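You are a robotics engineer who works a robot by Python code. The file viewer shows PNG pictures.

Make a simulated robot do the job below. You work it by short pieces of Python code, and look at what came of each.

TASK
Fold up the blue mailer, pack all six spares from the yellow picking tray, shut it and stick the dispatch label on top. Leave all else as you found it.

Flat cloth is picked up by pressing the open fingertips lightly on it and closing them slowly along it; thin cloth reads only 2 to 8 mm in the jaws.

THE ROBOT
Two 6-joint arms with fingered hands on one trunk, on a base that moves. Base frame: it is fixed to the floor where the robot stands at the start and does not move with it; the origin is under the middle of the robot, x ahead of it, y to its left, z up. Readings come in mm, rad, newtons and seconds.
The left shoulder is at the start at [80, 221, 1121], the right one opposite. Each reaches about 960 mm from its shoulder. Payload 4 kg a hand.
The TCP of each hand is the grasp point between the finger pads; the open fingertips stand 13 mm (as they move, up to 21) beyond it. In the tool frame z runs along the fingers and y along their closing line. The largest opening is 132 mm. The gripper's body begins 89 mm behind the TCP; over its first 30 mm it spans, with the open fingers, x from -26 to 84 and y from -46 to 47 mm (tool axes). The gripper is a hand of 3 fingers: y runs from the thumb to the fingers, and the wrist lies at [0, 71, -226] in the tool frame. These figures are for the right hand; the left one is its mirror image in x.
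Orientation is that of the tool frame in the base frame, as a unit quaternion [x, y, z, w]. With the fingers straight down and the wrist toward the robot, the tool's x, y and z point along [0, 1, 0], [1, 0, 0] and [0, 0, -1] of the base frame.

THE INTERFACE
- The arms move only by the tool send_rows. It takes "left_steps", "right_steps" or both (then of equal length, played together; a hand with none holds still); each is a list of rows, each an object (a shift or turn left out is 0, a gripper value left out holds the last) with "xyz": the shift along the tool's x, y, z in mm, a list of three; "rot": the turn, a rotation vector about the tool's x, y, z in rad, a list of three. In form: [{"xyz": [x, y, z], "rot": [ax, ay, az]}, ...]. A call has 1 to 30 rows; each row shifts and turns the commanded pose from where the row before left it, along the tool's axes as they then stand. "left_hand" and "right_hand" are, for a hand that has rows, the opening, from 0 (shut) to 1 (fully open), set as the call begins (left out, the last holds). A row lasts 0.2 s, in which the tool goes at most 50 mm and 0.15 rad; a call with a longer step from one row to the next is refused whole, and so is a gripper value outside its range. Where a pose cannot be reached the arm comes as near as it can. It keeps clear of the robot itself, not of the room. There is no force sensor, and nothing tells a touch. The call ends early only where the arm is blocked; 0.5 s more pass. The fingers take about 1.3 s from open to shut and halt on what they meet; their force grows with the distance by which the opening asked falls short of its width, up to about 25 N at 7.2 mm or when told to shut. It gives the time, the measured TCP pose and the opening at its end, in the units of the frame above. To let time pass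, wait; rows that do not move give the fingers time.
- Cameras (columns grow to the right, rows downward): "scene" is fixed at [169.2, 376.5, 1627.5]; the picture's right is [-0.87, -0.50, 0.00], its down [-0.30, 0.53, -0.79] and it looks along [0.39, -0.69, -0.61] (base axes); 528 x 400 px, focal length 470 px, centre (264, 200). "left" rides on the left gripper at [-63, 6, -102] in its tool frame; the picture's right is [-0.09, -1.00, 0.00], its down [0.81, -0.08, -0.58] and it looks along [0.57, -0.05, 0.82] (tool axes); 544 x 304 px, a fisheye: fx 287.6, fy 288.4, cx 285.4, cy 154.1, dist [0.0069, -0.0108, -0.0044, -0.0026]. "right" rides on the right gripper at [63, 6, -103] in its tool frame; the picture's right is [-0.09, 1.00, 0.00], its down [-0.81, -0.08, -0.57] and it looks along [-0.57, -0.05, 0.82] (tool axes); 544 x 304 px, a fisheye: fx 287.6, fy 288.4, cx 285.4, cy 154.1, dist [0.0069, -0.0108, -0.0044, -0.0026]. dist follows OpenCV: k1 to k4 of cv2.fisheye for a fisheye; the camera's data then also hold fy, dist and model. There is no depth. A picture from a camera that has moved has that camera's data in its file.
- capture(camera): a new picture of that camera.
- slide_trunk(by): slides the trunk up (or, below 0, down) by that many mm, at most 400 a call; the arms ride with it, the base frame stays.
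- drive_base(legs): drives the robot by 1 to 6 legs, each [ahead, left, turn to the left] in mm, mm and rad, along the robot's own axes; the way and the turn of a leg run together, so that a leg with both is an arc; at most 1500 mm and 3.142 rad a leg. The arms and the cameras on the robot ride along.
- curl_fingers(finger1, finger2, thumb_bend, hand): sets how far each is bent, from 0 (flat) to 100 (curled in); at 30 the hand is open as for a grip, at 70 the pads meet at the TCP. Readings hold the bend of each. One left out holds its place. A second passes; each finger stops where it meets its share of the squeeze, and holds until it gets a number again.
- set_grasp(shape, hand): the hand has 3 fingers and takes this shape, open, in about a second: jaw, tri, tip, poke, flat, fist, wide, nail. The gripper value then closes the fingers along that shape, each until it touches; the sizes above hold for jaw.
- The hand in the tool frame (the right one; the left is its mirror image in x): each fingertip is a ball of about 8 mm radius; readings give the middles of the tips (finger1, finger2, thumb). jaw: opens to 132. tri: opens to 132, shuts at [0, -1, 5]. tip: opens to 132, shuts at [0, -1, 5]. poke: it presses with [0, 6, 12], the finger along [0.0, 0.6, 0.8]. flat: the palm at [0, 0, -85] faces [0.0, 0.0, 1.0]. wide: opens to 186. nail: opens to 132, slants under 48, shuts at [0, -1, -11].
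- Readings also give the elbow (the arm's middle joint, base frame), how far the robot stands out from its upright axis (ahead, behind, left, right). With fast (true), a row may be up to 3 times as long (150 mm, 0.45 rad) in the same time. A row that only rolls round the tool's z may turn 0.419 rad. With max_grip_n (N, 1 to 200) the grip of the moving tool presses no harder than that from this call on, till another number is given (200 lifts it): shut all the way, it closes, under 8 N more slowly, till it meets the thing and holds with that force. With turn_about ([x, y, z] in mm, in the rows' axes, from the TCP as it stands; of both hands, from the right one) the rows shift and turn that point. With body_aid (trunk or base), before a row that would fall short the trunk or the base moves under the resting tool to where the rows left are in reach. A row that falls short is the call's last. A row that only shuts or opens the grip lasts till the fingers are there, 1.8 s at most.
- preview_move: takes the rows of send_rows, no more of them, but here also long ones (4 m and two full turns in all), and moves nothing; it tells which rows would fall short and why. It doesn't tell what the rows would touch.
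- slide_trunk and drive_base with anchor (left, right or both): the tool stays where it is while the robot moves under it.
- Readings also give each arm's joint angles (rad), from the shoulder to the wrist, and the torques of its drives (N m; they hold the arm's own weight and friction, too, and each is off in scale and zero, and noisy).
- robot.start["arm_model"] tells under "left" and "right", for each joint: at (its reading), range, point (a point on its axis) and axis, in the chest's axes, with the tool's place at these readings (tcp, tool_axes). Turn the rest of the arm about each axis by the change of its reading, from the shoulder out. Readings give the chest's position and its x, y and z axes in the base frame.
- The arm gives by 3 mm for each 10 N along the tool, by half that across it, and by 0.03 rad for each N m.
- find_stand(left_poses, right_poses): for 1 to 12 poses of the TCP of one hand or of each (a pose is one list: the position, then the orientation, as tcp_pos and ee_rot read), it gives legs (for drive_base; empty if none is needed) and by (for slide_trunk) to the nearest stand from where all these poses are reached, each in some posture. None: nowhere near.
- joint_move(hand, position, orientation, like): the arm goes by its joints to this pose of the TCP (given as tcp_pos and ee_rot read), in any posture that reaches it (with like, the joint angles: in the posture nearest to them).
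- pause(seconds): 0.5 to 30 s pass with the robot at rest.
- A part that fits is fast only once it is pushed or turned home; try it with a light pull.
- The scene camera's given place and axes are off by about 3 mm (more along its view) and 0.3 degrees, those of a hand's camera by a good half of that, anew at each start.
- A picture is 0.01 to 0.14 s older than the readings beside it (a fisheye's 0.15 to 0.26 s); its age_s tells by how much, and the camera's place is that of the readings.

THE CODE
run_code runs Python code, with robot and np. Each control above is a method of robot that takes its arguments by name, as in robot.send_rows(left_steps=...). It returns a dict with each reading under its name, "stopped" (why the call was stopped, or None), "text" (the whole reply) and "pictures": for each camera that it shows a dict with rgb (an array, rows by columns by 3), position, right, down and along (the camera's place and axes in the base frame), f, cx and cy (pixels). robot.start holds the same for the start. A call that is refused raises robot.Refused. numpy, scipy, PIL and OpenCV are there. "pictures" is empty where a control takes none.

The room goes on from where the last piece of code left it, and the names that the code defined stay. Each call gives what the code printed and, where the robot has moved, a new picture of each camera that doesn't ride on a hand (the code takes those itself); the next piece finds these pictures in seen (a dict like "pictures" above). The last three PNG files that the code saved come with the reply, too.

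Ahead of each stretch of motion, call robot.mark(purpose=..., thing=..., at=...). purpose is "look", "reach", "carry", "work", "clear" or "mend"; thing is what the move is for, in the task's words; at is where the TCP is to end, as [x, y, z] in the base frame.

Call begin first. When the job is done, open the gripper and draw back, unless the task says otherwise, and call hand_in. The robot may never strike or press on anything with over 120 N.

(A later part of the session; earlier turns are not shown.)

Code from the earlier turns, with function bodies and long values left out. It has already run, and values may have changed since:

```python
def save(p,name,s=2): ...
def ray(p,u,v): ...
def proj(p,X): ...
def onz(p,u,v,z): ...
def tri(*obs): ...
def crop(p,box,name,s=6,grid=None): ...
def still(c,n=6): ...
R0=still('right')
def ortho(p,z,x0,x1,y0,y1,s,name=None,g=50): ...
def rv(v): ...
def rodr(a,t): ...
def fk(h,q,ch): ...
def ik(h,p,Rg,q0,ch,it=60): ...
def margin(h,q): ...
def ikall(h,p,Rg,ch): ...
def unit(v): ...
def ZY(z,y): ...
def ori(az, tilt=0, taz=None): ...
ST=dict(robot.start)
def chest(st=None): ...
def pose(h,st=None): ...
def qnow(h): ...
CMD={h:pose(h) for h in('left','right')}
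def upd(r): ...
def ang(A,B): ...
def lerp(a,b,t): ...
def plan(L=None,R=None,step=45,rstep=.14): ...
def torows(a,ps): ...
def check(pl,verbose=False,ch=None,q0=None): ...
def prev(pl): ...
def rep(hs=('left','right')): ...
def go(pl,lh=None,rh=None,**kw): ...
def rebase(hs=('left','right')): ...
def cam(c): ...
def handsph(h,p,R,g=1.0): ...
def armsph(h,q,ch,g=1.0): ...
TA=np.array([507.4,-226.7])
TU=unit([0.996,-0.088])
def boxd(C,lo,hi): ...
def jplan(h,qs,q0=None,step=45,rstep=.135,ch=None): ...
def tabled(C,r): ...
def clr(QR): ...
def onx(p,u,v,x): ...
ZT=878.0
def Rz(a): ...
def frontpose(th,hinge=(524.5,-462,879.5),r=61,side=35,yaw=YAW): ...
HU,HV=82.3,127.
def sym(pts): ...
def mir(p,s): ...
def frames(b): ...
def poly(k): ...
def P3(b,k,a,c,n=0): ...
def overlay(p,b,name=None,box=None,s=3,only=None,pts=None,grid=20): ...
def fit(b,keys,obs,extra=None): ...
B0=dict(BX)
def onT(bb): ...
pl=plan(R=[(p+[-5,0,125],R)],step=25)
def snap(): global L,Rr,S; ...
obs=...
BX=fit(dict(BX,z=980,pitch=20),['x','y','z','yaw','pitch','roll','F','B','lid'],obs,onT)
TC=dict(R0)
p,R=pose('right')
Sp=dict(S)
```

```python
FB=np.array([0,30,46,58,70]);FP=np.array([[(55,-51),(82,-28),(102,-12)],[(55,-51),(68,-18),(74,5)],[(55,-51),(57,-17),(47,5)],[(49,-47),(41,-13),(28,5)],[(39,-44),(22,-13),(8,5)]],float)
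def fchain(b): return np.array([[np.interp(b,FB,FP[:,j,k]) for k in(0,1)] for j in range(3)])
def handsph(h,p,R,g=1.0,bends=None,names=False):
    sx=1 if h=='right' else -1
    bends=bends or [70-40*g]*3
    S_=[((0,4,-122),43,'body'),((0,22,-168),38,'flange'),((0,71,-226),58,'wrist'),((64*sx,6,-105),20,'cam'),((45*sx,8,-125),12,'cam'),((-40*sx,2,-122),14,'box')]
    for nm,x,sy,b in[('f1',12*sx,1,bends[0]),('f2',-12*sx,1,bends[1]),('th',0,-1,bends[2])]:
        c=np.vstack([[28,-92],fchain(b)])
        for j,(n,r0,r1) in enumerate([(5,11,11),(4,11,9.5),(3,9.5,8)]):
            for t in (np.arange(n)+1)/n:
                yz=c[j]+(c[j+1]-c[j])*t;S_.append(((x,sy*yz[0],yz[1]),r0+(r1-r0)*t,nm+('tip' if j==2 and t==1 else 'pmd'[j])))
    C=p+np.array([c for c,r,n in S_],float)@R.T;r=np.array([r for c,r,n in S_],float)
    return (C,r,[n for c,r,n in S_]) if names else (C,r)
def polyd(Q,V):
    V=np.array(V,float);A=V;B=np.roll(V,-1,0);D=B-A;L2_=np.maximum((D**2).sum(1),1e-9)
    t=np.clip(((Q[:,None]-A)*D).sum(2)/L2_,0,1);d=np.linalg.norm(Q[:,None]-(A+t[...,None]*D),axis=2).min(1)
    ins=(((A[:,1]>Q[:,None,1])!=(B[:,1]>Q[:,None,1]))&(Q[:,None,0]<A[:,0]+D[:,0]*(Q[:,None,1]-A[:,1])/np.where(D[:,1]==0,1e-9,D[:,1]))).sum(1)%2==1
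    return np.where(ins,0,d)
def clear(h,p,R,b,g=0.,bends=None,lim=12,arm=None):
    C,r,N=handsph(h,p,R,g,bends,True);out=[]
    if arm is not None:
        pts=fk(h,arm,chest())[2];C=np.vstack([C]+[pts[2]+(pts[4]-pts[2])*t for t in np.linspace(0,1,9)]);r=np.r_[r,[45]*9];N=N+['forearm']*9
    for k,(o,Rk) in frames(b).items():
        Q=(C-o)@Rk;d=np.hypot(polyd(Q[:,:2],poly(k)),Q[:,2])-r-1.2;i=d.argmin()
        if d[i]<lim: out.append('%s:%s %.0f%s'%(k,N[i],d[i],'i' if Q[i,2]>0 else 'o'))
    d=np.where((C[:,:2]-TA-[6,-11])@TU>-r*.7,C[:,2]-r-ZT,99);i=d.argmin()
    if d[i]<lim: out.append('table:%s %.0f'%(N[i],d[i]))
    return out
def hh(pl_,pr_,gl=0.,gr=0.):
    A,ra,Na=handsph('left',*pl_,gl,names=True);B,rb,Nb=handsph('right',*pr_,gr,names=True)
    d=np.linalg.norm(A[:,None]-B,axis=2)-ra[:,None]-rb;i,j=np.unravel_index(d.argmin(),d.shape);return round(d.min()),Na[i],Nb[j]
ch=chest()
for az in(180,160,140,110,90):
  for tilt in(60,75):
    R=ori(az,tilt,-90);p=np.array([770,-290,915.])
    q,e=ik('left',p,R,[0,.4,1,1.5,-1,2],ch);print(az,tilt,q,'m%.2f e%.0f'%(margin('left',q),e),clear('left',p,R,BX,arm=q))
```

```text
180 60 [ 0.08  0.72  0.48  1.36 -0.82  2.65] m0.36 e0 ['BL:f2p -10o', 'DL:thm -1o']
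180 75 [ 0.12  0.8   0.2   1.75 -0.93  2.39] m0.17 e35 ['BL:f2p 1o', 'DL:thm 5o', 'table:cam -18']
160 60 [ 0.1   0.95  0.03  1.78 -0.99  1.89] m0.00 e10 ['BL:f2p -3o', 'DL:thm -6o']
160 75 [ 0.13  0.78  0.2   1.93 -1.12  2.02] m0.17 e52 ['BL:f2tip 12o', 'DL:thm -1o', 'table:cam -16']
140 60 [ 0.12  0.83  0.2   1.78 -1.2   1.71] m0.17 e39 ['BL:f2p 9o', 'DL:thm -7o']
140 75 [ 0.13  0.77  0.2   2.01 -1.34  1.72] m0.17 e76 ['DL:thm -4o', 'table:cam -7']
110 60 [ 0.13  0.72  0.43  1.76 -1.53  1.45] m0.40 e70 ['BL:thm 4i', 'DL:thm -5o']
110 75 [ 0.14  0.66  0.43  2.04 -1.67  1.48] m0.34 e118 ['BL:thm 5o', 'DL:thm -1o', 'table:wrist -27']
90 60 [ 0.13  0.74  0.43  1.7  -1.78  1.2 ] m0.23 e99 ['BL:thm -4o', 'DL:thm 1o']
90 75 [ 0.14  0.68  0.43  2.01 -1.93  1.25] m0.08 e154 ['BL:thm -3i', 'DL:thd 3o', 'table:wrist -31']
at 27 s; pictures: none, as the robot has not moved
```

```python
def backpose(b,r=60,v=112,s=90,lag=0):
    o,Rk=frames(b)['B'];d,a,n=Rk.T;t=np.radians(lag);d2=d*np.cos(t)-n*np.sin(t);n2=n*np.cos(t)+d*np.sin(t);s=np.radians(s)
    return o+d*r+a*v, ZY(-d2*np.cos(s)-a*np.sin(s),n2)
BF=dict(B0,x=566,y=-440,yaw=0)
BU=dict(BX,x=BX['x']-38,z=BX['z']+18)
seq=[(BU,92,-10)]+[(dict(BF,B=th),s,lag) for th,s,lag in[(35,88,10),(50,85,15),(70,80,20),(90,72,25),(105,70,30),(120,70,35)]]
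for bx,by,hd,sz in[(40,-360,0,1440),(60,-360,-12,1440),(60,-380,-15,1420)]:
    ch=(np.array([bx,by,sz],float),Rz(np.radians(hd)));print('---',bx,by,hd,sz)
    for q in ikall('left',*backpose(seq[0][0],s=seq[0][1],lag=seq[0][2]),ch):
        for b,s,lag in seq:
            p,R=backpose(b,s=s,lag=lag);q,e=ik('left',p,R,q,ch);print(round(b['B']),p.round(),q,'m%.2f e%.0f'%(margin('left',q),e),clear('left',p,R,b,.1,lim=5))
    for th in(50,30):
        q,e=ik('right',np.array([442,-462,1070.]),frontpose(th)[1],qnow('right'),ch);print('R',th,q,e.round())
```

```text
--- 40 -360 0 1440
6 [ 710. -331.  963.] [ 0.05  0.79  0.42  0.82 -1.42 -1.77] m0.38 e0 ['B:f1tip 3i', 'BL:body -14i', 'OL:cam -11o', 'SL:cam -15o', 'IL:cam -15o']
35 [ 697. -328.  914.] [ 0.07  0.81  0.15  1.12 -1.04 -2.53] m0.11 e3 ['B:f2tip 3i', 'BL:body -13i', 'lid:f2tip 4i', 'OL:cam -2i', 'SL:cam -6i', 'IL:cam -7i', 'table:thp -13']
50 [ 687. -328.  925.] [ 0.12  2.16  0.03  1.3  -1.03 -3.  ] m0.00 e985 ['B:f2tip 2i', 'BL:body -13i', 'lid:f2tip 3i', 'OL:cam 4i', 'SL:cam -0i', 'IL:cam -2i', 'table:cam 1']
70 [ 669. -328.  936.] [ 0.13  2.16  0.03  1.63 -0.96 -3.  ] m0.00 e1018 ['B:f2tip 1i', 'BL:body -9o', 'lid:f2tip 2i', 'IL:cam 5i']
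90 [ 648. -328.  940.] [ 0.14  2.16  0.03  2.02 -1.13 -3.  ] m0.00 e1070 ['B:f2tip -0i', 'BL:body -1o', 'lid:f2tip 1i', 'DL:f2d 5i']
105 [ 633. -328.  937.] [ 0.16  2.16  0.03  2.15 -1.53 -3.  ] m0.00 e1067 ['B:f2tip -1i', 'BL:body 2o', 'lid:f2tip -0i', 'DL:f2p 4i']
120 [ 618. -328.  931.] [ 0.18  2.16  0.03  1.99 -1.94 -3.  ] m0.00 e1000 ['B:f2tip -3i', 'BL:body 2o', 'lid:f2tip -2i', 'DL:f2p -0i']
6 [ 710. -331.  963.] [ 0.05  0.79  0.42 -2.32  1.42  1.37] m0.38 e0 ['B:f1tip 3i', 'BL:body -14i', 'OL:cam -11o', 'SL:cam -15o', 'IL:cam -15o']
35 [ 697. -328.  914.] [ 0.07  0.7   0.38 -2.08  1.1   0.74] m0.35 e2 ['B:f2tip 3i', 'BL:body -13i', 'lid:f2tip 4i', 'OL:cam -2i', 'SL:cam -6i', 'IL:cam -7i', 'table:thp -13']
50 [ 687. -328.  925.] [ 0.07  0.59  0.62 -2.08  1.11  0.67] m0.59 e0 ['B:f2tip 2i', 'BL:body -13i', 'lid:f2tip 3i', 'OL:cam 4i', 'SL:cam -0i', 'IL:cam -2i', 'table:cam 1']
70 [ 669. -328.  936.] [ 0.06  0.45  0.91 -2.07  1.1   0.53] m0.79 e0 ['B:f2tip 1i', 'BL:body -9o', 'lid:f2tip 2i', 'IL:cam 5i']
90 [ 648. -328.  940.] [ 0.05  0.34  1.15 -2.11  1.07  0.36] m0.76 e0 ['B:f2tip -0i', 'BL:body -1o', 'lid:f2tip 1i', 'DL:f2d 5i']
105 [ 633. -328.  937.] [ 0.05  0.25  1.27 -2.05  1.    0.21] m0.81 e0 ['B:f2tip -1i', 'BL:body 2o', 'lid:f2tip -0i', 'DL:f2p 4i']
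120 [ 618. -328.  931.] [ 0.05  0.17  1.33 -1.92  0.93 -0.01] m0.94 e0 ['B:f2tip -3i', 'BL:body 2o', 'lid:f2tip -2i', 'DL:f2p -0i']
R 50 [ 0.09 -0.62  2.45 -2.07  0.65 -0.55] 0.0
R 30 [ 0.1  -0.7   2.3  -1.19  0.62 -1.56] 0.0
--- 60 -360 -12 1440
6 [ 710. -331.  963.] [ 0.3   0.46  1.    0.8  -1.63 -1.62] m0.38 e0 ['B:f1tip 3i', 'BL:body -14i', 'OL:cam -11o', 'SL:cam -15o', 'IL:cam -15o']
35 [ 697. -328.  914.] [ 0.33  0.39  0.92  0.98 -1.26 -2.23] m0.75 e0 ['B:f2tip 3i', 'BL:body -13i', 'lid:f2tip 4i', 'OL:cam -2i', 'SL:cam -6i', 'IL:cam -7i', 'table:thp -13']
50 [ 687. -328.  925.] [ 0.33  0.33  1.05  1.   -1.24 -2.35] m0.66 e0 ['B:f2tip 2i', 'BL:body -13i', 'lid:f2tip 3i', 'OL:cam 4i', 'SL:cam -0i', 'IL:cam -2i', 'table:cam 1']
70 [ 669. -328.  936.] [ 0.33  0.24  1.22  1.03 -1.19 -2.54] m0.46 e0 ['B:f2tip 1i', 'BL:body -9o', 'lid:f2tip 2i', 'IL:cam 5i']
90 [ 648. -328.  940.] [ 0.32  0.15  1.4   1.02 -1.15 -2.74] m0.26 e0 ['B:f2tip -0i', 'BL:body -1o', 'lid:f2tip 1i', 'DL:f2d 5i']
105 [ 633. -328.  937.] [ 0.32  0.07  1.5   1.08 -1.08 -2.91] m0.09 e0 ['B:f2tip -1i', 'BL:body 2o', 'lid:f2tip -0i', 'DL:f2p 4i']
120 [ 618. -328.  931.] [ 0.33 -0.01  1.54  1.21 -1.   -3.  ] m0.00 e42 ['B:f2tip -3i', 'BL:body 2o', 'lid:f2tip -2i', 'DL:f2p -0i']
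6 [ 710. -331.  963.] [ 0.3   0.46  1.   -2.34  1.63  1.52] m0.38 e0 ['B:f1tip 3i', 'BL:body -14i', 'OL:cam -11o', 'SL:cam -15o', 'IL:cam -15o']
35 [ 697. -328.  914.] [ 0.33  0.39  0.92 -2.16  1.26  0.91] m0.70 e0 ['B:f2tip 3i', 'BL:body -13i', 'lid:f2tip 4i', 'OL:cam -2i', 'SL:cam -6i', 'IL:cam -7i', 'table:thp -13']
50 [ 687. -328.  925.] [ 0.33  0.33  1.05 -2.14  1.24  0.8 ] m0.72 e0 ['B:f2tip 2i', 'BL:body -13i', 'lid:f2tip 3i', 'OL:cam 4i', 'SL:cam -0i', 'IL:cam -2i', 'table:cam 1']
70 [ 669. -328.  936.] [ 0.33  0.24  1.22 -2.11  1.19  0.6 ] m0.75 e0 ['B:f2tip 1i', 'BL:body -9o', 'lid:f2tip 2i', 'IL:cam 5i']
90 [ 648. -328.  940.] [ 0.32  0.15  1.4  -2.13  1.15  0.4 ] m0.74 e0 ['B:f2tip -0i', 'BL:body -1o', 'lid:f2tip 1i', 'DL:f2d 5i']
105 [ 633. -328.  937.] [ 0.32  0.07  1.5  -2.07  1.08  0.23] m0.80 e0 ['B:f2tip -1i', 'BL:body 2o', 'lid:f2tip -0i', 'DL:f2p 4i']
120 [ 618. -328.  931.] [ 0.33 -0.01  1.54 -1.93  1.    0.01] m0.93 e0 ['B:f2tip -3i', 'BL:body 2o', 'lid:f2tip -2i', 'DL:f2p -0i']
R 50 [-0.2  -0.53  2.41 -2.2   0.61 -0.43] 0.0
R 30 [-0.19 -0.61  2.26 -1.21  0.52 -1.54] 0.0
--- 60 -380 -15 1420
6 [ 710. -331.  963.] [ 0.41  0.42  1.12  0.8  -1.72 -1.6 ] m0.28 e0 ['B:f1tip 3i', 'BL:body -14i', 'OL:cam -11o', 'SL:cam -15o', 'IL:cam -15o']
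35 [ 697. -328.  914.] [ 0.43  0.34  1.05  0.95 -1.35 -2.19] m0.65 e0 ['B:f2tip 3i', 'BL:body -13i', 'lid:f2tip 4i', 'OL:cam -2i', 'SL:cam -6i', 'IL:cam -7i', 'table:thp -13']
50 [ 687. -328.  925.] [ 0.44  0.29  1.17  0.98 -1.33 -2.31] m0.68 e0 ['B:f2tip 2i', 'BL:body -13i', 'lid:f2tip 3i', 'OL:cam 4i', 'SL:cam -0i', 'IL:cam -2i', 'table:cam 1']
70 [ 669. -328.  936.] [ 0.44  0.21  1.32  1.01 -1.28 -2.51] m0.49 e0 ['B:f2tip 1i', 'BL:body -9o', 'lid:f2tip 2i', 'IL:cam 5i']
90 [ 648. -328.  940.] [ 0.43  0.13  1.49  1.01 -1.24 -2.72] m0.28 e0 ['B:f2tip -0i', 'BL:body -1o', 'lid:f2tip 1i', 'DL:f2d 5i']
105 [ 633. -328.  937.] [ 0.44  0.05  1.58  1.07 -1.17 -2.89] m0.12 e0 ['B:f2tip -1i', 'BL:body 2o', 'lid:f2tip -0i', 'DL:f2p 4i']
120 [ 618. -328.  931.] [ 0.45 -0.03  1.62  1.19 -1.09 -3.  ] m0.00 e31 ['B:f2tip -3i', 'BL:body 2o', 'lid:f2tip -2i', 'DL:f2p -0i']
6 [ 710. -331.  963.] [ 0.41  0.42  1.12 -2.34  1.72  1.54] m0.28 e0 ['B:f1tip 3i', 'BL:body -14i', 'OL:cam -11o', 'SL:cam -15o', 'IL:cam -15o']
35 [ 697. -328.  914.] [ 0.43  0.34  1.05 -2.19  1.35  0.95] m0.65 e0 ['B:f2tip 3i', 'BL:body -13i', 'lid:f2tip 4i', 'OL:cam -2i', 'SL:cam -6i', 'IL:cam -7i', 'table:thp -13']
50 [ 687. -328.  925.] [ 0.44  0.29  1.17 -2.16  1.33  0.83] m0.68 e0 ['B:f2tip 2i', 'BL:body -13i', 'lid:f2tip 3i', 'OL:cam 4i', 'SL:cam -0i', 'IL:cam -2i', 'table:cam 1']
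70 [ 669. -328.  936.] [ 0.44  0.21  1.32 -2.13  1.28  0.63] m0.73 e0 ['B:f2tip 1i', 'BL:body -9o', 'lid:f2tip 2i', 'IL:cam 5i']
90 [ 648. -328.  940.] [ 0.43  0.13  1.49 -2.13  1.24  0.42] m0.73 e0 ['B:f2tip -0i', 'BL:body -1o', 'lid:f2tip 1i', 'DL:f2d 5i']
105 [ 633. -328.  937.] [ 0.44  0.05  1.58 -2.08  1.17  0.26] m0.79 e0 ['B:f2tip -1i', 'BL:body 2o', 'lid:f2tip -0i', 'DL:f2p 4i']
120 [ 618. -328.  931.] [ 0.45 -0.03  1.62 -1.95  1.09  0.04] m0.91 e0 ['B:f2tip -3i', 'BL:body 2o', 'lid:f2tip -2i', 'DL:f2p -0i']
R 50 [-0.36 -0.47  2.44 -2.43  0.59 -0.19] 0.0
R 30 [-0.37 -0.57  2.3  -1.31  0.38 -1.46] 0.0
at 27 s; pictures: none, as the robot has not moved
```

```python
DISP=(np.array([550,-42,878.]),np.array([708,104,956.]))
def dispd(h,p,R,g=1.): C,r=handsph(h,p,R,g);return (boxd(C,*DISP)-r).min()
ch2=(np.array([60,-370,1440.]),Rz(np.radians(-14)))
seq=[(BU,95,0)]+[(dict(BF,B=th),s,lag) for th,s,lag in[(40,95,25),(55,92,28),(70,88,32),(90,82,38),(105,78,42),(120,75,48)]]
q=np.array([.4,.5,.9,.8,-1.6,-1.6])
for b,s,lag in seq:
    p,R=backpose(b,110,128,s,lag);q,e=ik('left',p,R,q,ch2);print(round(b['B']),p.round(),q,'m%.2f e%.0f'%(margin('left',q),e),clear('left',p,R,b,.4,lim=8),round(dispd('left',p,R)))
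p,R=backpose(BU,110,128,95,0)
pre=(p+[-30,90,130],R);qpre,e=ik('left',*pre,[.4,.5,.9,.8,-1.6,-1.6],ch2);print(pre[0],qpre,e)
ch=chest()
psL,QL=jplan('left',[qpre])
for (p_,R_),q in zip(psL,QL): print(p_.round(),clear('left',p_,R_,BU,.7,lim=25,arm=q),clear('left',p_,R_,BX,.7,lim=25,arm=q),round(dispd('left',p_,R_)))
```

```text
6 [ 758. -315.  949.] [ 0.38  0.69  0.57  0.77 -1.59 -1.62] m0.42 e0 ['BL:cam 3i'] 53
40 [ 733. -312.  950.] [ 0.41  0.41  0.98  0.94 -1.36 -1.97] m0.64 e0 [] 15
55 [ 711. -312.  970.] [ 0.42  0.32  1.16  0.98 -1.35 -2.11] m0.66 e0 [] 28
70 [ 686. -312.  983.] [ 0.43  0.24  1.31  1.01 -1.34 -2.25] m0.67 e0 [] 40
90 [ 648. -312.  990.] [ 0.44  0.14  1.5   1.03 -1.32 -2.45] m0.55 e0 ['DL:f2p 7i'] 54
105 [ 620. -312.  986.] [ 0.45  0.04  1.61  1.07 -1.27 -2.63] m0.37 e0 ['DL:f2p 1i'] 57
120 [ 593. -312.  975.] [ 0.47 -0.05  1.69  1.11 -1.22 -2.81] m0.19 e0 ['lid:f2tip 7i', 'DL:f2p -6i'] 52
[ 727.91 -224.89 1079.39] [ 0.55  0.55  1.2   0.82 -2.01 -1.39] 16.472667177425368
[ 551.  -74. 1099.] [] [] 85
[ 565.  -60. 1090.] [] [] 75
[ 579.  -47. 1083.] [] [] 68
[ 592.  -35. 1078.] [] [] 67
[ 605.  -24. 1074.] [] [] 67
[ 618.  -14. 1072.] [] [] 70
[ 630.   -6. 1070.] [] [] 74
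[ 642.    1. 1069.] [] [] 80
[ 654.    5. 1069.] [] [] 87
[ 664.    8. 1070.] [] [] 95
[ 674.   10. 1071.] [] [] 98
[ 683.   10. 1073.] [] [] 93
[ 690.    8. 1074.] [] [] 87
[ 697.    5. 1076.] [] [] 82
[ 702.    0. 1077.] [] [] 78
[ 705.   -5. 1078.] [] [] 73
[ 707.  -11. 1079.] [] [] 69
[ 707.  -18. 1080.] [] [] 65
[ 705.  -25. 1080.] [] [] 62
[ 702.  -31. 1080.] [] [] 59
[ 697.  -38. 1080.] [] [] 56
[ 691.  -44. 1080.] [] [] 53
[ 683.  -50. 1080.] [] [] 51
[ 674.  -54. 1079.] [] [] 49
[ 664.  -57. 1079.] [] [] 47
at 27 s; pictures: none, as the robot has not moved
```

```python
qpre=np.array([0.52,0.56,1.04,0.8,-1.85,-1.45]);print(fk('left',qpre,ch2)[0],fk('left',qpre,ch)[0])
psL,QL=jplan('left',[qpre])
print([ (round(dispd('left',p_,R_,.6))) for p_,R_ in psL],[c for (p_,R_),q in zip(psL,QL) for c in clear('left',p_,R_,BU,.7,lim=20,arm=q)])
for t in np.linspace(0,1,6):
    c_=(ch[0]+(ch2[0]-ch[0])*t,Rz(np.radians(-14*t)));p_,R_=fk('left',qpre,c_)[:2];print(p_.round(),round(dispd('left',p_,R_,.6)),clear('left',p_,R_,BU,.6,lim=25))
n=len(psL);tg=(np.array([445,-462,1078.]),frontpose(32)[1])
psR=[lerp(CMD['right'],tg,(i+1)/n) for i in range(n)]
pl={'left':psL,'right':psR};check(pl);prev(pl)
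```

```text
[ 754.71 -238.31 1031.82] [ 683.78  -66.51 1031.69]
[99, 86, 78, 73, 70, 68, 69, 71, 74, 77, 78, 73, 68, 64, 58, 52, 46, 40, 35, 30, 26, 21, 17, 13] []
[ 684.  -66. 1032.] 14 []
[ 702. -100. 1032.] 18 []
[ 717. -134. 1032.] 36 []
[ 731. -168. 1032.] 46 []
[ 744. -203. 1032.] 56 []
[ 755. -238. 1032.] 78 ['BL:thd 21i']
left rows 24 margin 0.16 err 0.0 jump 0.16 |q6|min 1.51 elbow zmin 1066 q [ 0.52  0.56  1.04  0.8  -1.85 -1.45]
right rows 24 margin 0.22 err 0.1 jump 0.04 |q6|min 0.55 elbow zmin 1096 q [ 0.08 -0.69  2.34 -1.3   0.58 -1.44]
every row is in reach
left fingertips at the last pose, as now bent (base frame): [[694.0, -76.0, 1106.0], [716.0, -67.0, 1101.0], [666.0, -74.0, 960.0]]
right fingertips at the last pose, as now bent (base frame): [[452.0, -470.0, 1070.0], [439.0, -450.0, 1074.0], [451.0, -462.0, 1084.0]]
at 27 s; pictures: scene
```

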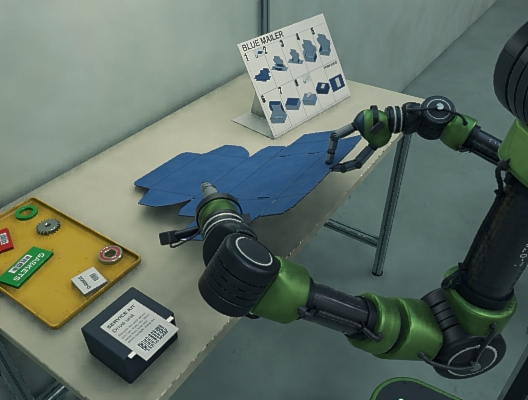

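```python
qpre=np.array([0.50,0.56,1.08,0.8,-1.85,-1.45])
psL,QL=jplan('left',[qpre]);n=len(psL)
print(min(dispd('left',p_,R_,.6) for p_,R_ in psL),[c for (p_,R_),q in zip(psL,QL) for c in clear('left',p_,R_,BU,.7,lim=20,arm=q)])
psR=[lerp(CMD['right'],tg,(i+1)/n) for i in range(n)]
robot.mark(purpose='reach',thing='back wall of the blue mailer',at=[755,-245,1045])
r=go({'left':psL,'right':psR},lh=0.55);assert not r['stopped']
r=upd(robot.drive_base(legs=[[20,-8,float(np.radians(-14))]],anchor='right'));print(r['text'])
rep();rebase(['left'])
snap()
overlay(S,BU,'a.png',(110,100,400,320),5,grid=10);overlay(L,BU,'b.png',s=2);overlay(Rr,None,'c.png',s=2)
```

```text
25.516929146043225 []
left tcp [ 690.7  -77.8 1044.6] dev [ 1.8 -2.   1. ] rotdev [0.001, 0.004, 0.0] grip 72.4 q [ 0.5   0.55  1.1   0.8  -1.86 -1.44]
right tcp [ 445.6 -462.9 1077.8] dev [ 0.6 -0.9 -0.2] rotdev [0.001, 0.0, -0.002] grip 0.2 q [ 0.1  -0.7   2.34 -1.29  0.59 -1.45]
time: 35.1
left_tcp_pos: [756.7, -250.1, 1044.8]
left_ee_rot: [0.724, 0.125, -0.029, 0.677]
left_grip_width: 72.4
left_shape: jaw
left_bend: [48.0, 48.0, 48.0]
left_fingertips: [[-12.3, 43.8, 5.2], [12.7, 44.5, 4.6], [0.3, -44.8, 4.0]]
left_joint angles: [0.497, 0.553, 0.0, 1.103, 0.803, -1.861, -1.436]
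left_joint torques: [-0.09, 18.21, 0.81, 6.81, 0.71, -0.05, -0.11]
left_elbow: [408.4, -117.8, 1139.7]
right_tcp_pos: [444.6, -462.2, 1078.0]
right_ee_rot: [0.697, -0.48, 0.137, -0.515]
right_grip_width: 0.2
right_shape: jaw
right_bend: [72.0, 72.0, 69.0]
right_fingertips: [[11.7, 2.8, 5.3], [-12.3, 4.2, 4.2], [-0.5, -9.9, 3.2]]
right_joint angles: [-0.302, -0.588, 0.0, 2.29, -1.326, 0.426, -1.422]
right_joint torques: [-3.09, 0.08, -0.72, 7.79, 0.62, 0.43, 0.04]
right_elbow: [-93.5, -619.6, 1109.8]
trunk travel left (down, up): [-693.0, 147.0]
robot x, y, heading: [60.9, -370.5, -0.233]
stands out: [684.0, 290.0, 558.0, 337.0]
chest position: [61.9, -371.6, 1441.0]
chest axes: [[0.9716, -0.2368, -0.0016], [0.2368, 0.9716, -0.0007], [0.0017, 0.0003, 1.0]]
left tcp [ 756.7 -250.1 1044.8] dev [  67.8 -174.3    1.2] rotdev [0.002, 0.004, -0.24] grip 72.4 q [ 0.5   0.55  1.1   0.8  -1.86 -1.44]
right tcp [ 444.6 -462.2 1078. ] dev [-0.4 -0.2  0. ] rotdev [0.001, -0.002, 0.002] grip 0.2 q [-0.3  -0.59  2.29 -1.33  0.43 -1.42]
at 35 s; pictures: scene, a.png, b.png, c.png
```

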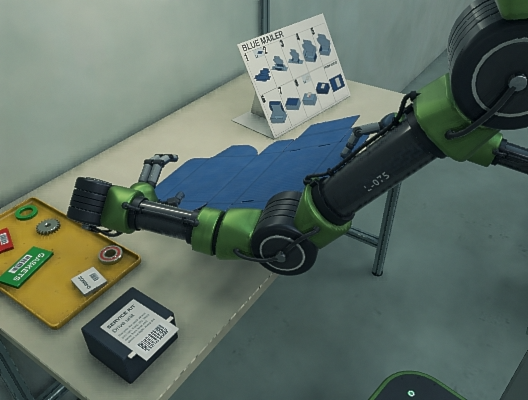

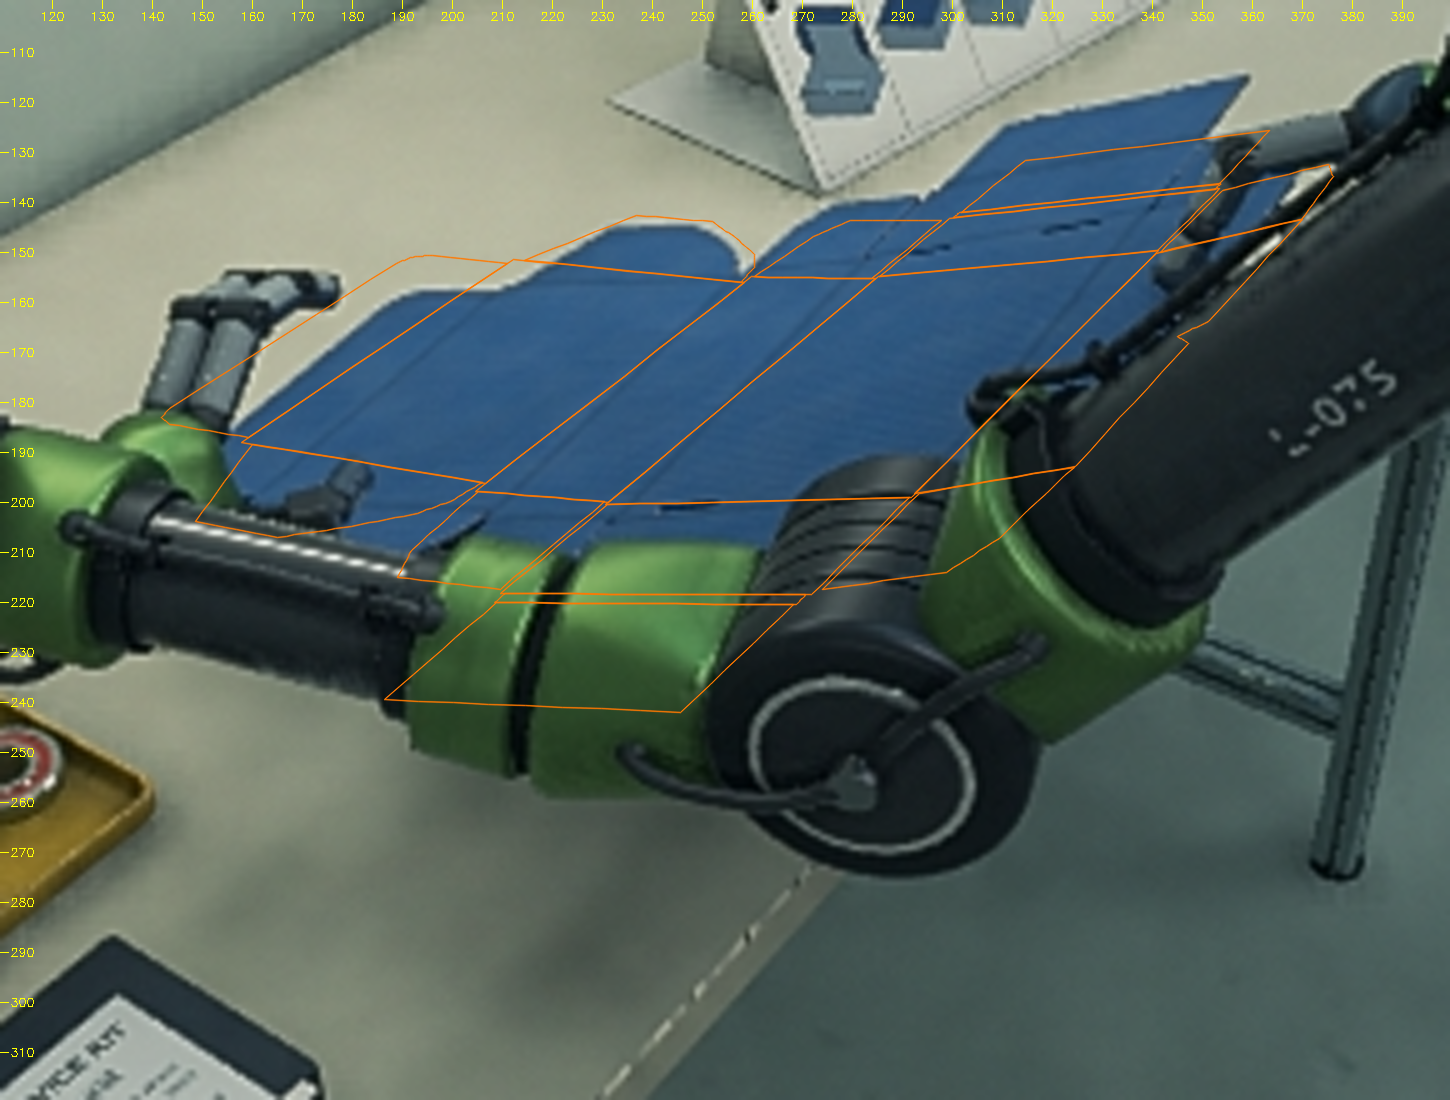

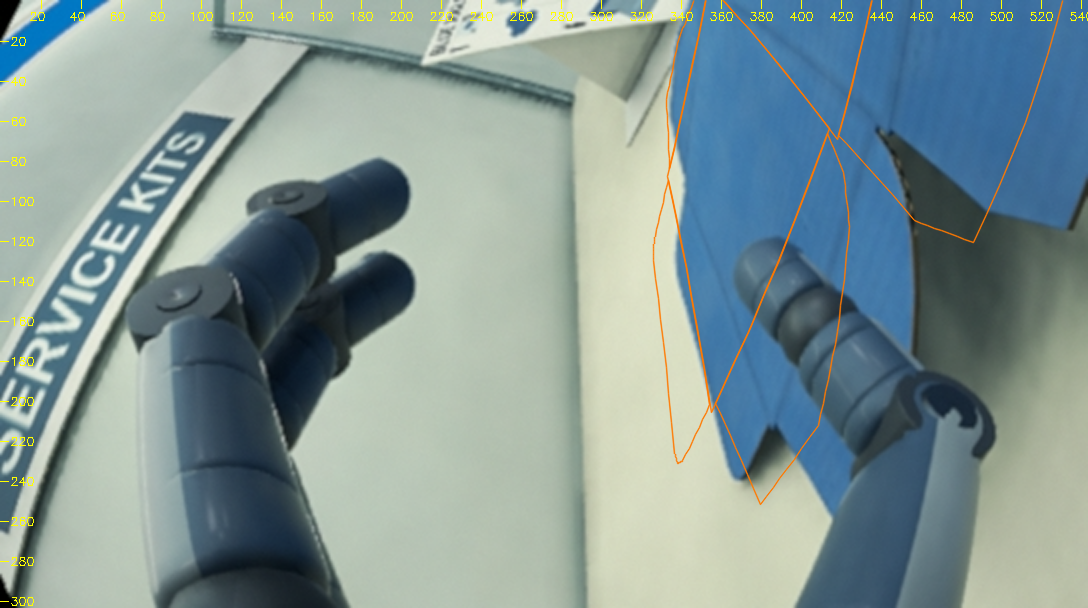

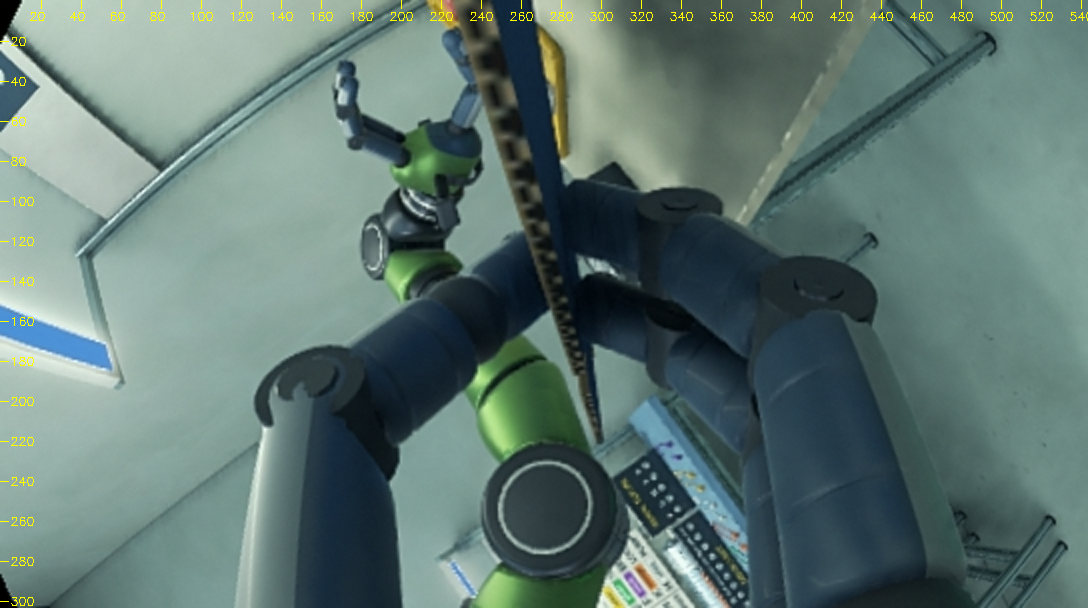

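```python
obs=[(L,'B',79.5,118,439,64),(L,'BL',79,-62,534.5,113),(L,'BL',56,-73,493,105),(L,'lid',160,114,385.5,213),(L,'T',68,106,370,239),
 (S,'B',79.5,118,206,203),(S,'B',79.5,-118,259,154.5),(S,'DR',73,122,233,144.3),(S,'IR',77,76,310,125),(S,'IR',77,-76,359.5,114.5),(S,'lid',160,-114,210,157.5),(S,'base',HU,-HV,283,151),(S,'base',44.5,121.5,247,201),(S,'base',-44.5,-121.5,324,144.7)]
def ex(bb): return onT(bb)+list((P3(bb,'F',61,25)-pose('right')[0])*[.3,.1,.3])
BX=fit(BU,['x','y','z','yaw','pitch','roll','F','B','lid','T'],obs,ex)
for k,a,c in[('F',0,0),('B',0,0),('lid',0,0),('T',0,0),('T',72,0),('DL',73,-68),('BL',79,-62),('IL',77,-76),('IL',77,76),('B',110,128)]:print(k,a,c,P3(BX,k,a,c))
overlay(S,BX,'a.png',(110,100,400,320),4);overlay(L,BX,'b.png',s=2)
```

```text
{'x': 570.7, 'y': -434.9, 'z': 1015.4, 'yaw': 1.8, 'pitch': 25.2, 'roll': -0.1, 'F': 2.4, 'B': 4.0, 'lid': 2.9, 'T': 0.4} res [3.8 1.2 4.4 1.8 1.8 1.9 2.9 0.9 0.9 0.7 0.5 0.5 0.8 0.5]
F 0 0 [ 496.31 -437.22 1050.45]
B 0 0 [ 645.18 -432.61  980.39]
lid 0 0 [ 719.27 -430.31  951.66]
T 0 0 [ 871.08 -425.57  901.34]
T 72 0 [ 939.53 -423.44  879.12]
DL 73 -68 [ 777.77 -238.89  929.94]
BL 79 -62 [ 696.5  -227.42  957.63]
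IL 77 -76 [ 630.23 -141.43  982.57]
IL 77 76 [ 492.76 -145.69 1047.27]
B 110 128 [ 743.63 -301.49  940.41]
at 35 s; pictures: a.png, b.png
```

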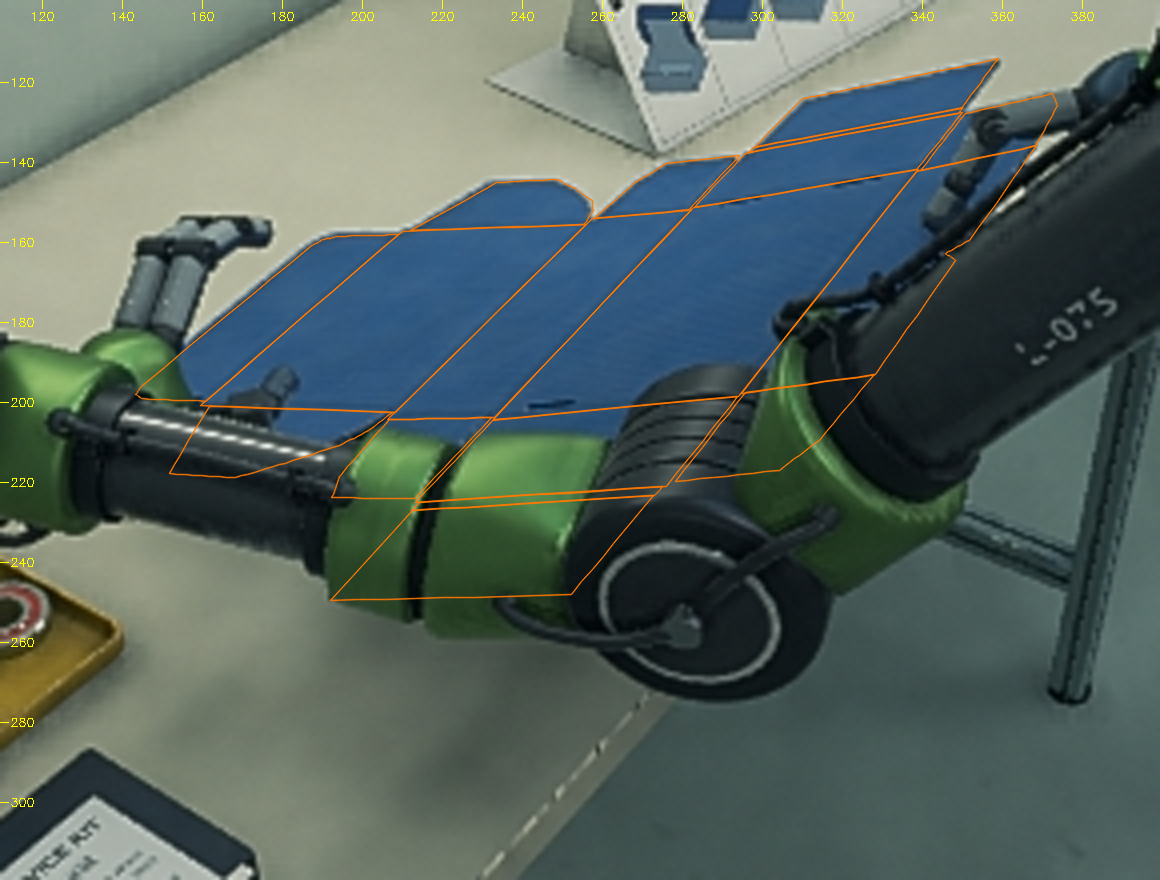

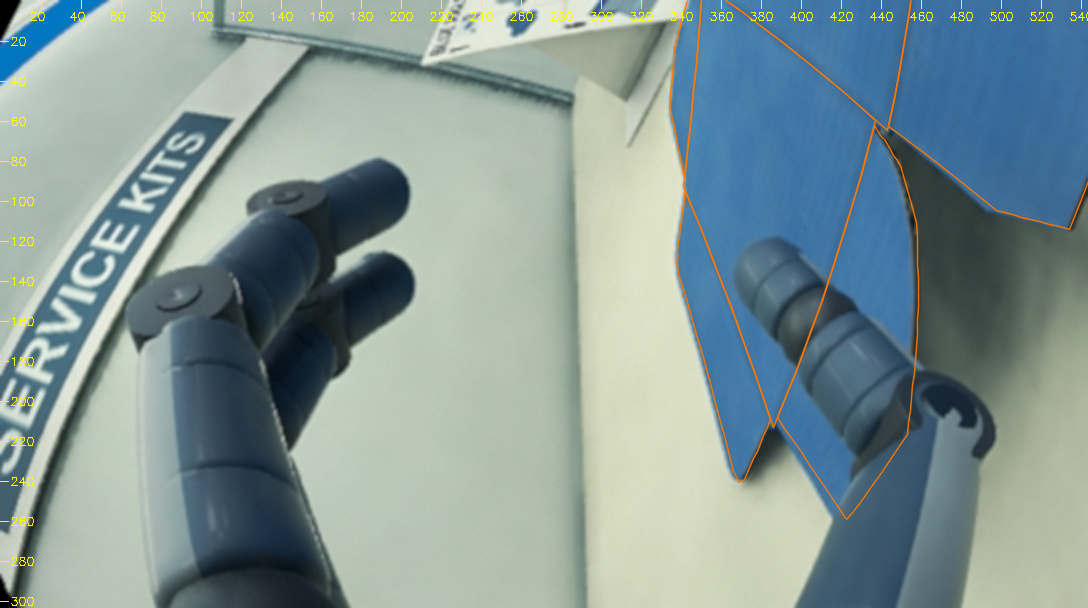

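```python
p,R=backpose(BX,108,124,95,8);p=p+R[:,1]*10;print(p,R)
pl=plan(L=[(p-R[:,2]*68+[0,0,22],R),(p-R[:,2]*52,R),(p,R)],step=25)
q=check(pl)
bad=False
for p_,R_ in pl['left']:
    c=clear('left',p_,R_,BX,.33,lim=9);print(p_.round(),c,round(dispd('left',p_,R_,.33)));bad|=bool(clear('left',p_,R_,BX,.33,lim=2))
assert not bad
robot.mark(purpose='reach',thing='back wall of the blue mailer',at=p.round().tolist())
r=go(pl,lh=0.33)
snap()
overlay(S,BX,'a.png',(110,100,400,320),4,grid=10);overlay(L,BX,'b.png',s=2);overlay(Rr,None,'c.png',s=2)
```

```text
[ 746.77 -305.37  949.87] [[ 0.87  0.49  0.11]
 [ 0.11  0.02 -0.99]
 [-0.49  0.87 -0.04]]
left rows 8 margin 0.14 err 0.0 jump 0.20 |q6|min 1.69 elbow zmin 1147 q [ 0.41  0.7   0.5   0.81 -1.69 -1.49]
[ 751. -246. 1021.] [] 71
[ 745. -242.  998.] [] 45
[ 739. -238.  975.] [] 20
[ 740. -246.  963.] [] 17
[ 741. -254.  952.] [] 18
[ 743. -271.  951.] [] 23
[ 745. -288.  951.] [] 25
[ 747. -305.  950.] [] 32
left tcp [ 746.4 -306.1  951.7] dev [-0.4 -0.7  1.8] rotdev [0.003, -0.002, 0.005] grip 42.7 q [ 0.41  0.68  0.56  0.82 -1.71 -1.47]
at 38 s; pictures: scene, a.png, b.png, c.png
```

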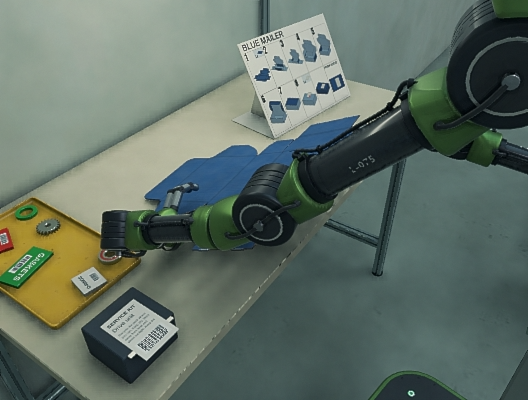

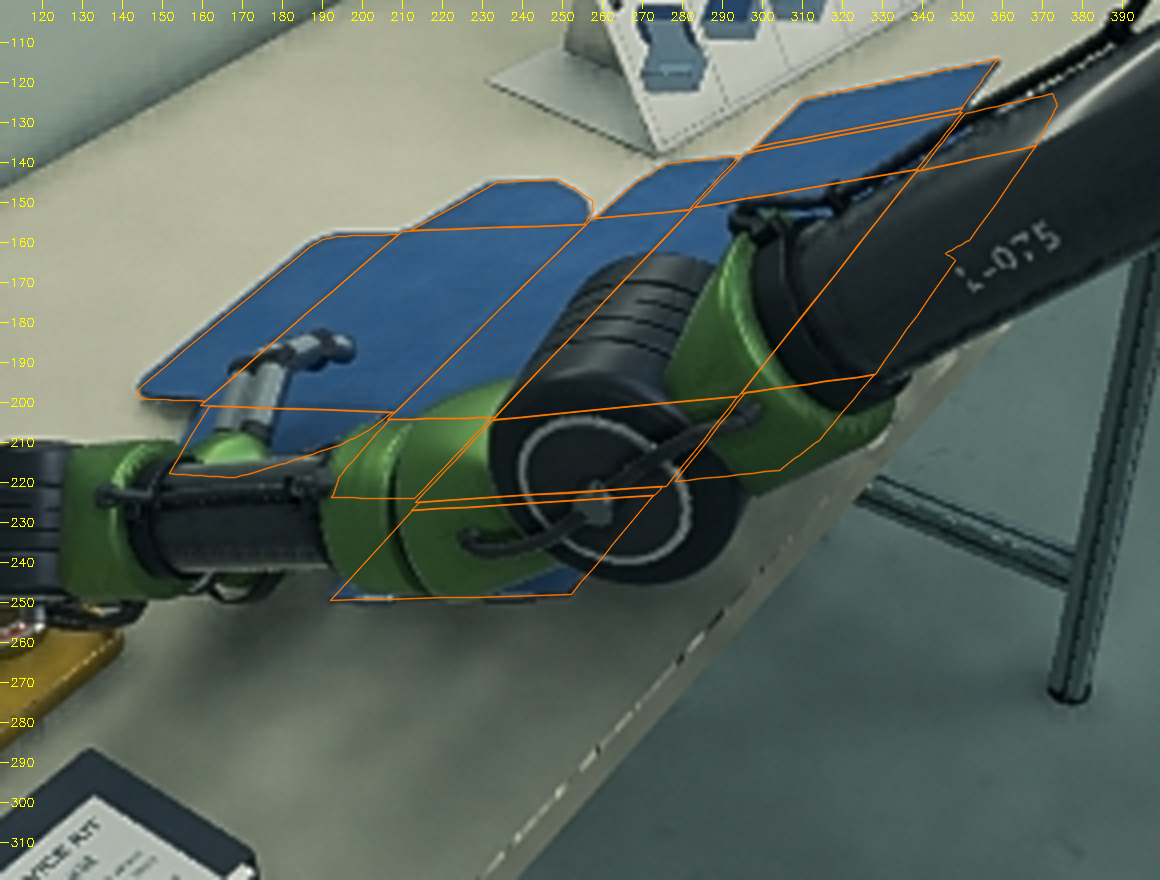

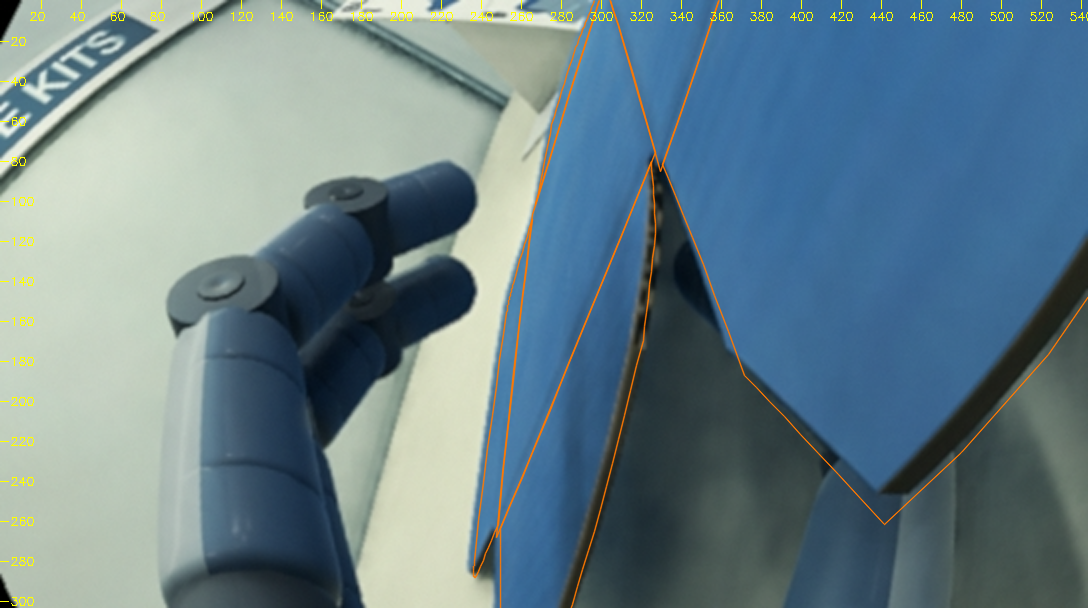

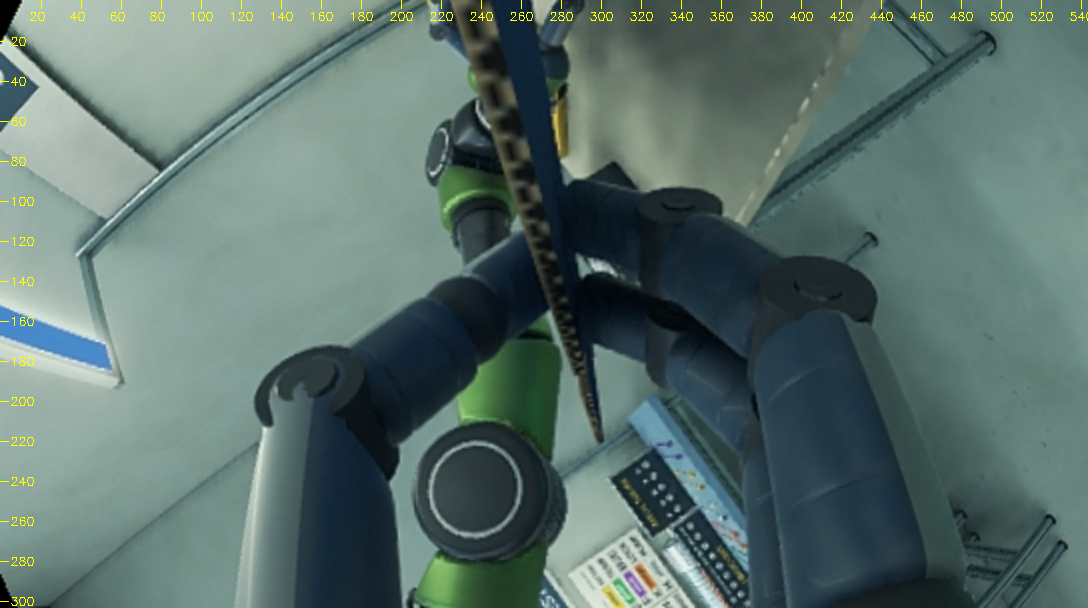

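```python
def lowz(h,R,g=0.,bends=None):
    C,r=handsph(h,np.zeros(3),R,g,bends);return (C[:,2]-r).min()
c=np.array([735,936.]);W=[]
for a,th in[(16,27),(6,22),(-3,17),(-12,14)]:
    W.append(([c[0]-325*np.cos(np.radians(a)),-462,c[1]+325*np.sin(np.radians(a))],frontpose(th)[1]))
plA=plan(R=W,step=30);q=check(plA);prev(plA);print(W[-1][0])
Rp=frontpose(64,side=30)[1];zp=880.5-lowz('right',Rp);print(zp)
sv=dict(CMD);CMD['right']=plA['right'][-1]
plB=plan(R=[([420,-462,900],frontpose(42)[1]),([435,-460,975],frontpose(52)[1])]);q=check(plB,q0=q)
CMD['right']=plB['right'][-1]
plC=plan(R=[([545,-445,940],Rp),([562,-442,905],Rp),([562,-442,zp-3],Rp)],step=[35,20,8]);q=check(plC,q0=q)
CMD.update(sv)
prev({'right':plA['right'][::2]+plB['right']+plC['right']})
BF=dict(B0,x=560,y=-435,yaw=1.5)
for th in(100,115,125):print(th,clear('right',*plC['right'][-1],dict(BF,B=th),0,lim=20))
```

```text
right rows 8 margin 0.36 err 0.1 jump 0.33 |q6|min 0.48 elbow zmin 1081 q [-0.31 -0.4   1.32 -0.43  1.22 -2.59]
every row is in reach
right fingertips at the last pose, as now bent (base frame): [[428.0, -468.0, 862.0], [413.0, -450.0, 865.0], [422.0, -460.0, 877.0]]
[np.float64(417.10202976151317), -462, np.float64(868.4287004842282)]
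901.291625836434
right rows 6 margin 0.41 err 0.1 jump 0.62 |q6|min 0.41 elbow zmin 1089 q [-0.31 -0.54  2.15 -1.91  0.43 -0.77]
right rows 7 margin 0.25 err 0.1 jump 0.25 |q6|min 0.44 elbow zmin 1065 q [-0.38 -0.13  1.74 -2.49  0.46 -0.19]
every row is in reach
right fingertips at the last pose, as now bent (base frame): [[564.0, -449.0, 888.0], [557.0, -429.0, 899.0], [572.0, -440.0, 901.0]]
100 ['base:f1tip -3i', 'table:f1tip -0']
115 ['base:f1tip -3i', 'B:thp 17i', 'lid:thp 15i', 'table:f1tip -0']
125 ['base:f1tip -3i', 'B:thp 5i', 'lid:thp -1i', 'table:f1tip -0']
at 38 s; pictures: scene
```

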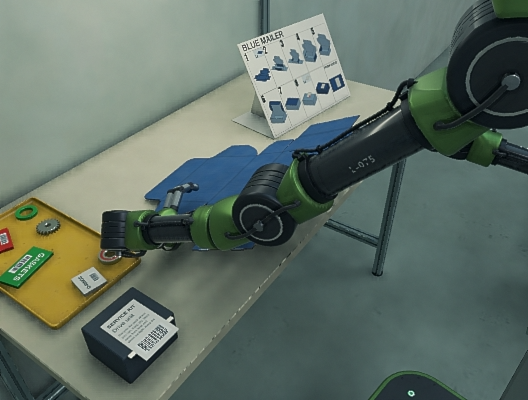

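```python
robot.mark(purpose='work',thing='blue mailer',at=[417,-462,868])
r=go(plA);print(ST['right_fingertips'],ST['left_fingertips'])
snap()
overlay(S,None,'a.png',(110,100,400,320),4,grid=10);overlay(L,None,'b.png',s=2);overlay(Rr,None,'c.png',s=2)
```

```text
right tcp [ 419.2 -462.9  868.7] dev [ 2.1 -0.9  0.3] rotdev [-0.0, -0.011, 0.009] grip 0.1 q [-0.31 -0.39  1.32 -0.44  1.24 -2.59]
[[12.2, 1.6, 4.3], [-11.2, 7.4, 4.7], [-0.5, -9.9, 3.2]] [[-12.4, 30.3, 5.6], [12.5, 30.0, 4.9], [-0.1, -31.2, 3.9]]
at 40 s; pictures: scene, a.png, b.png, c.png
```

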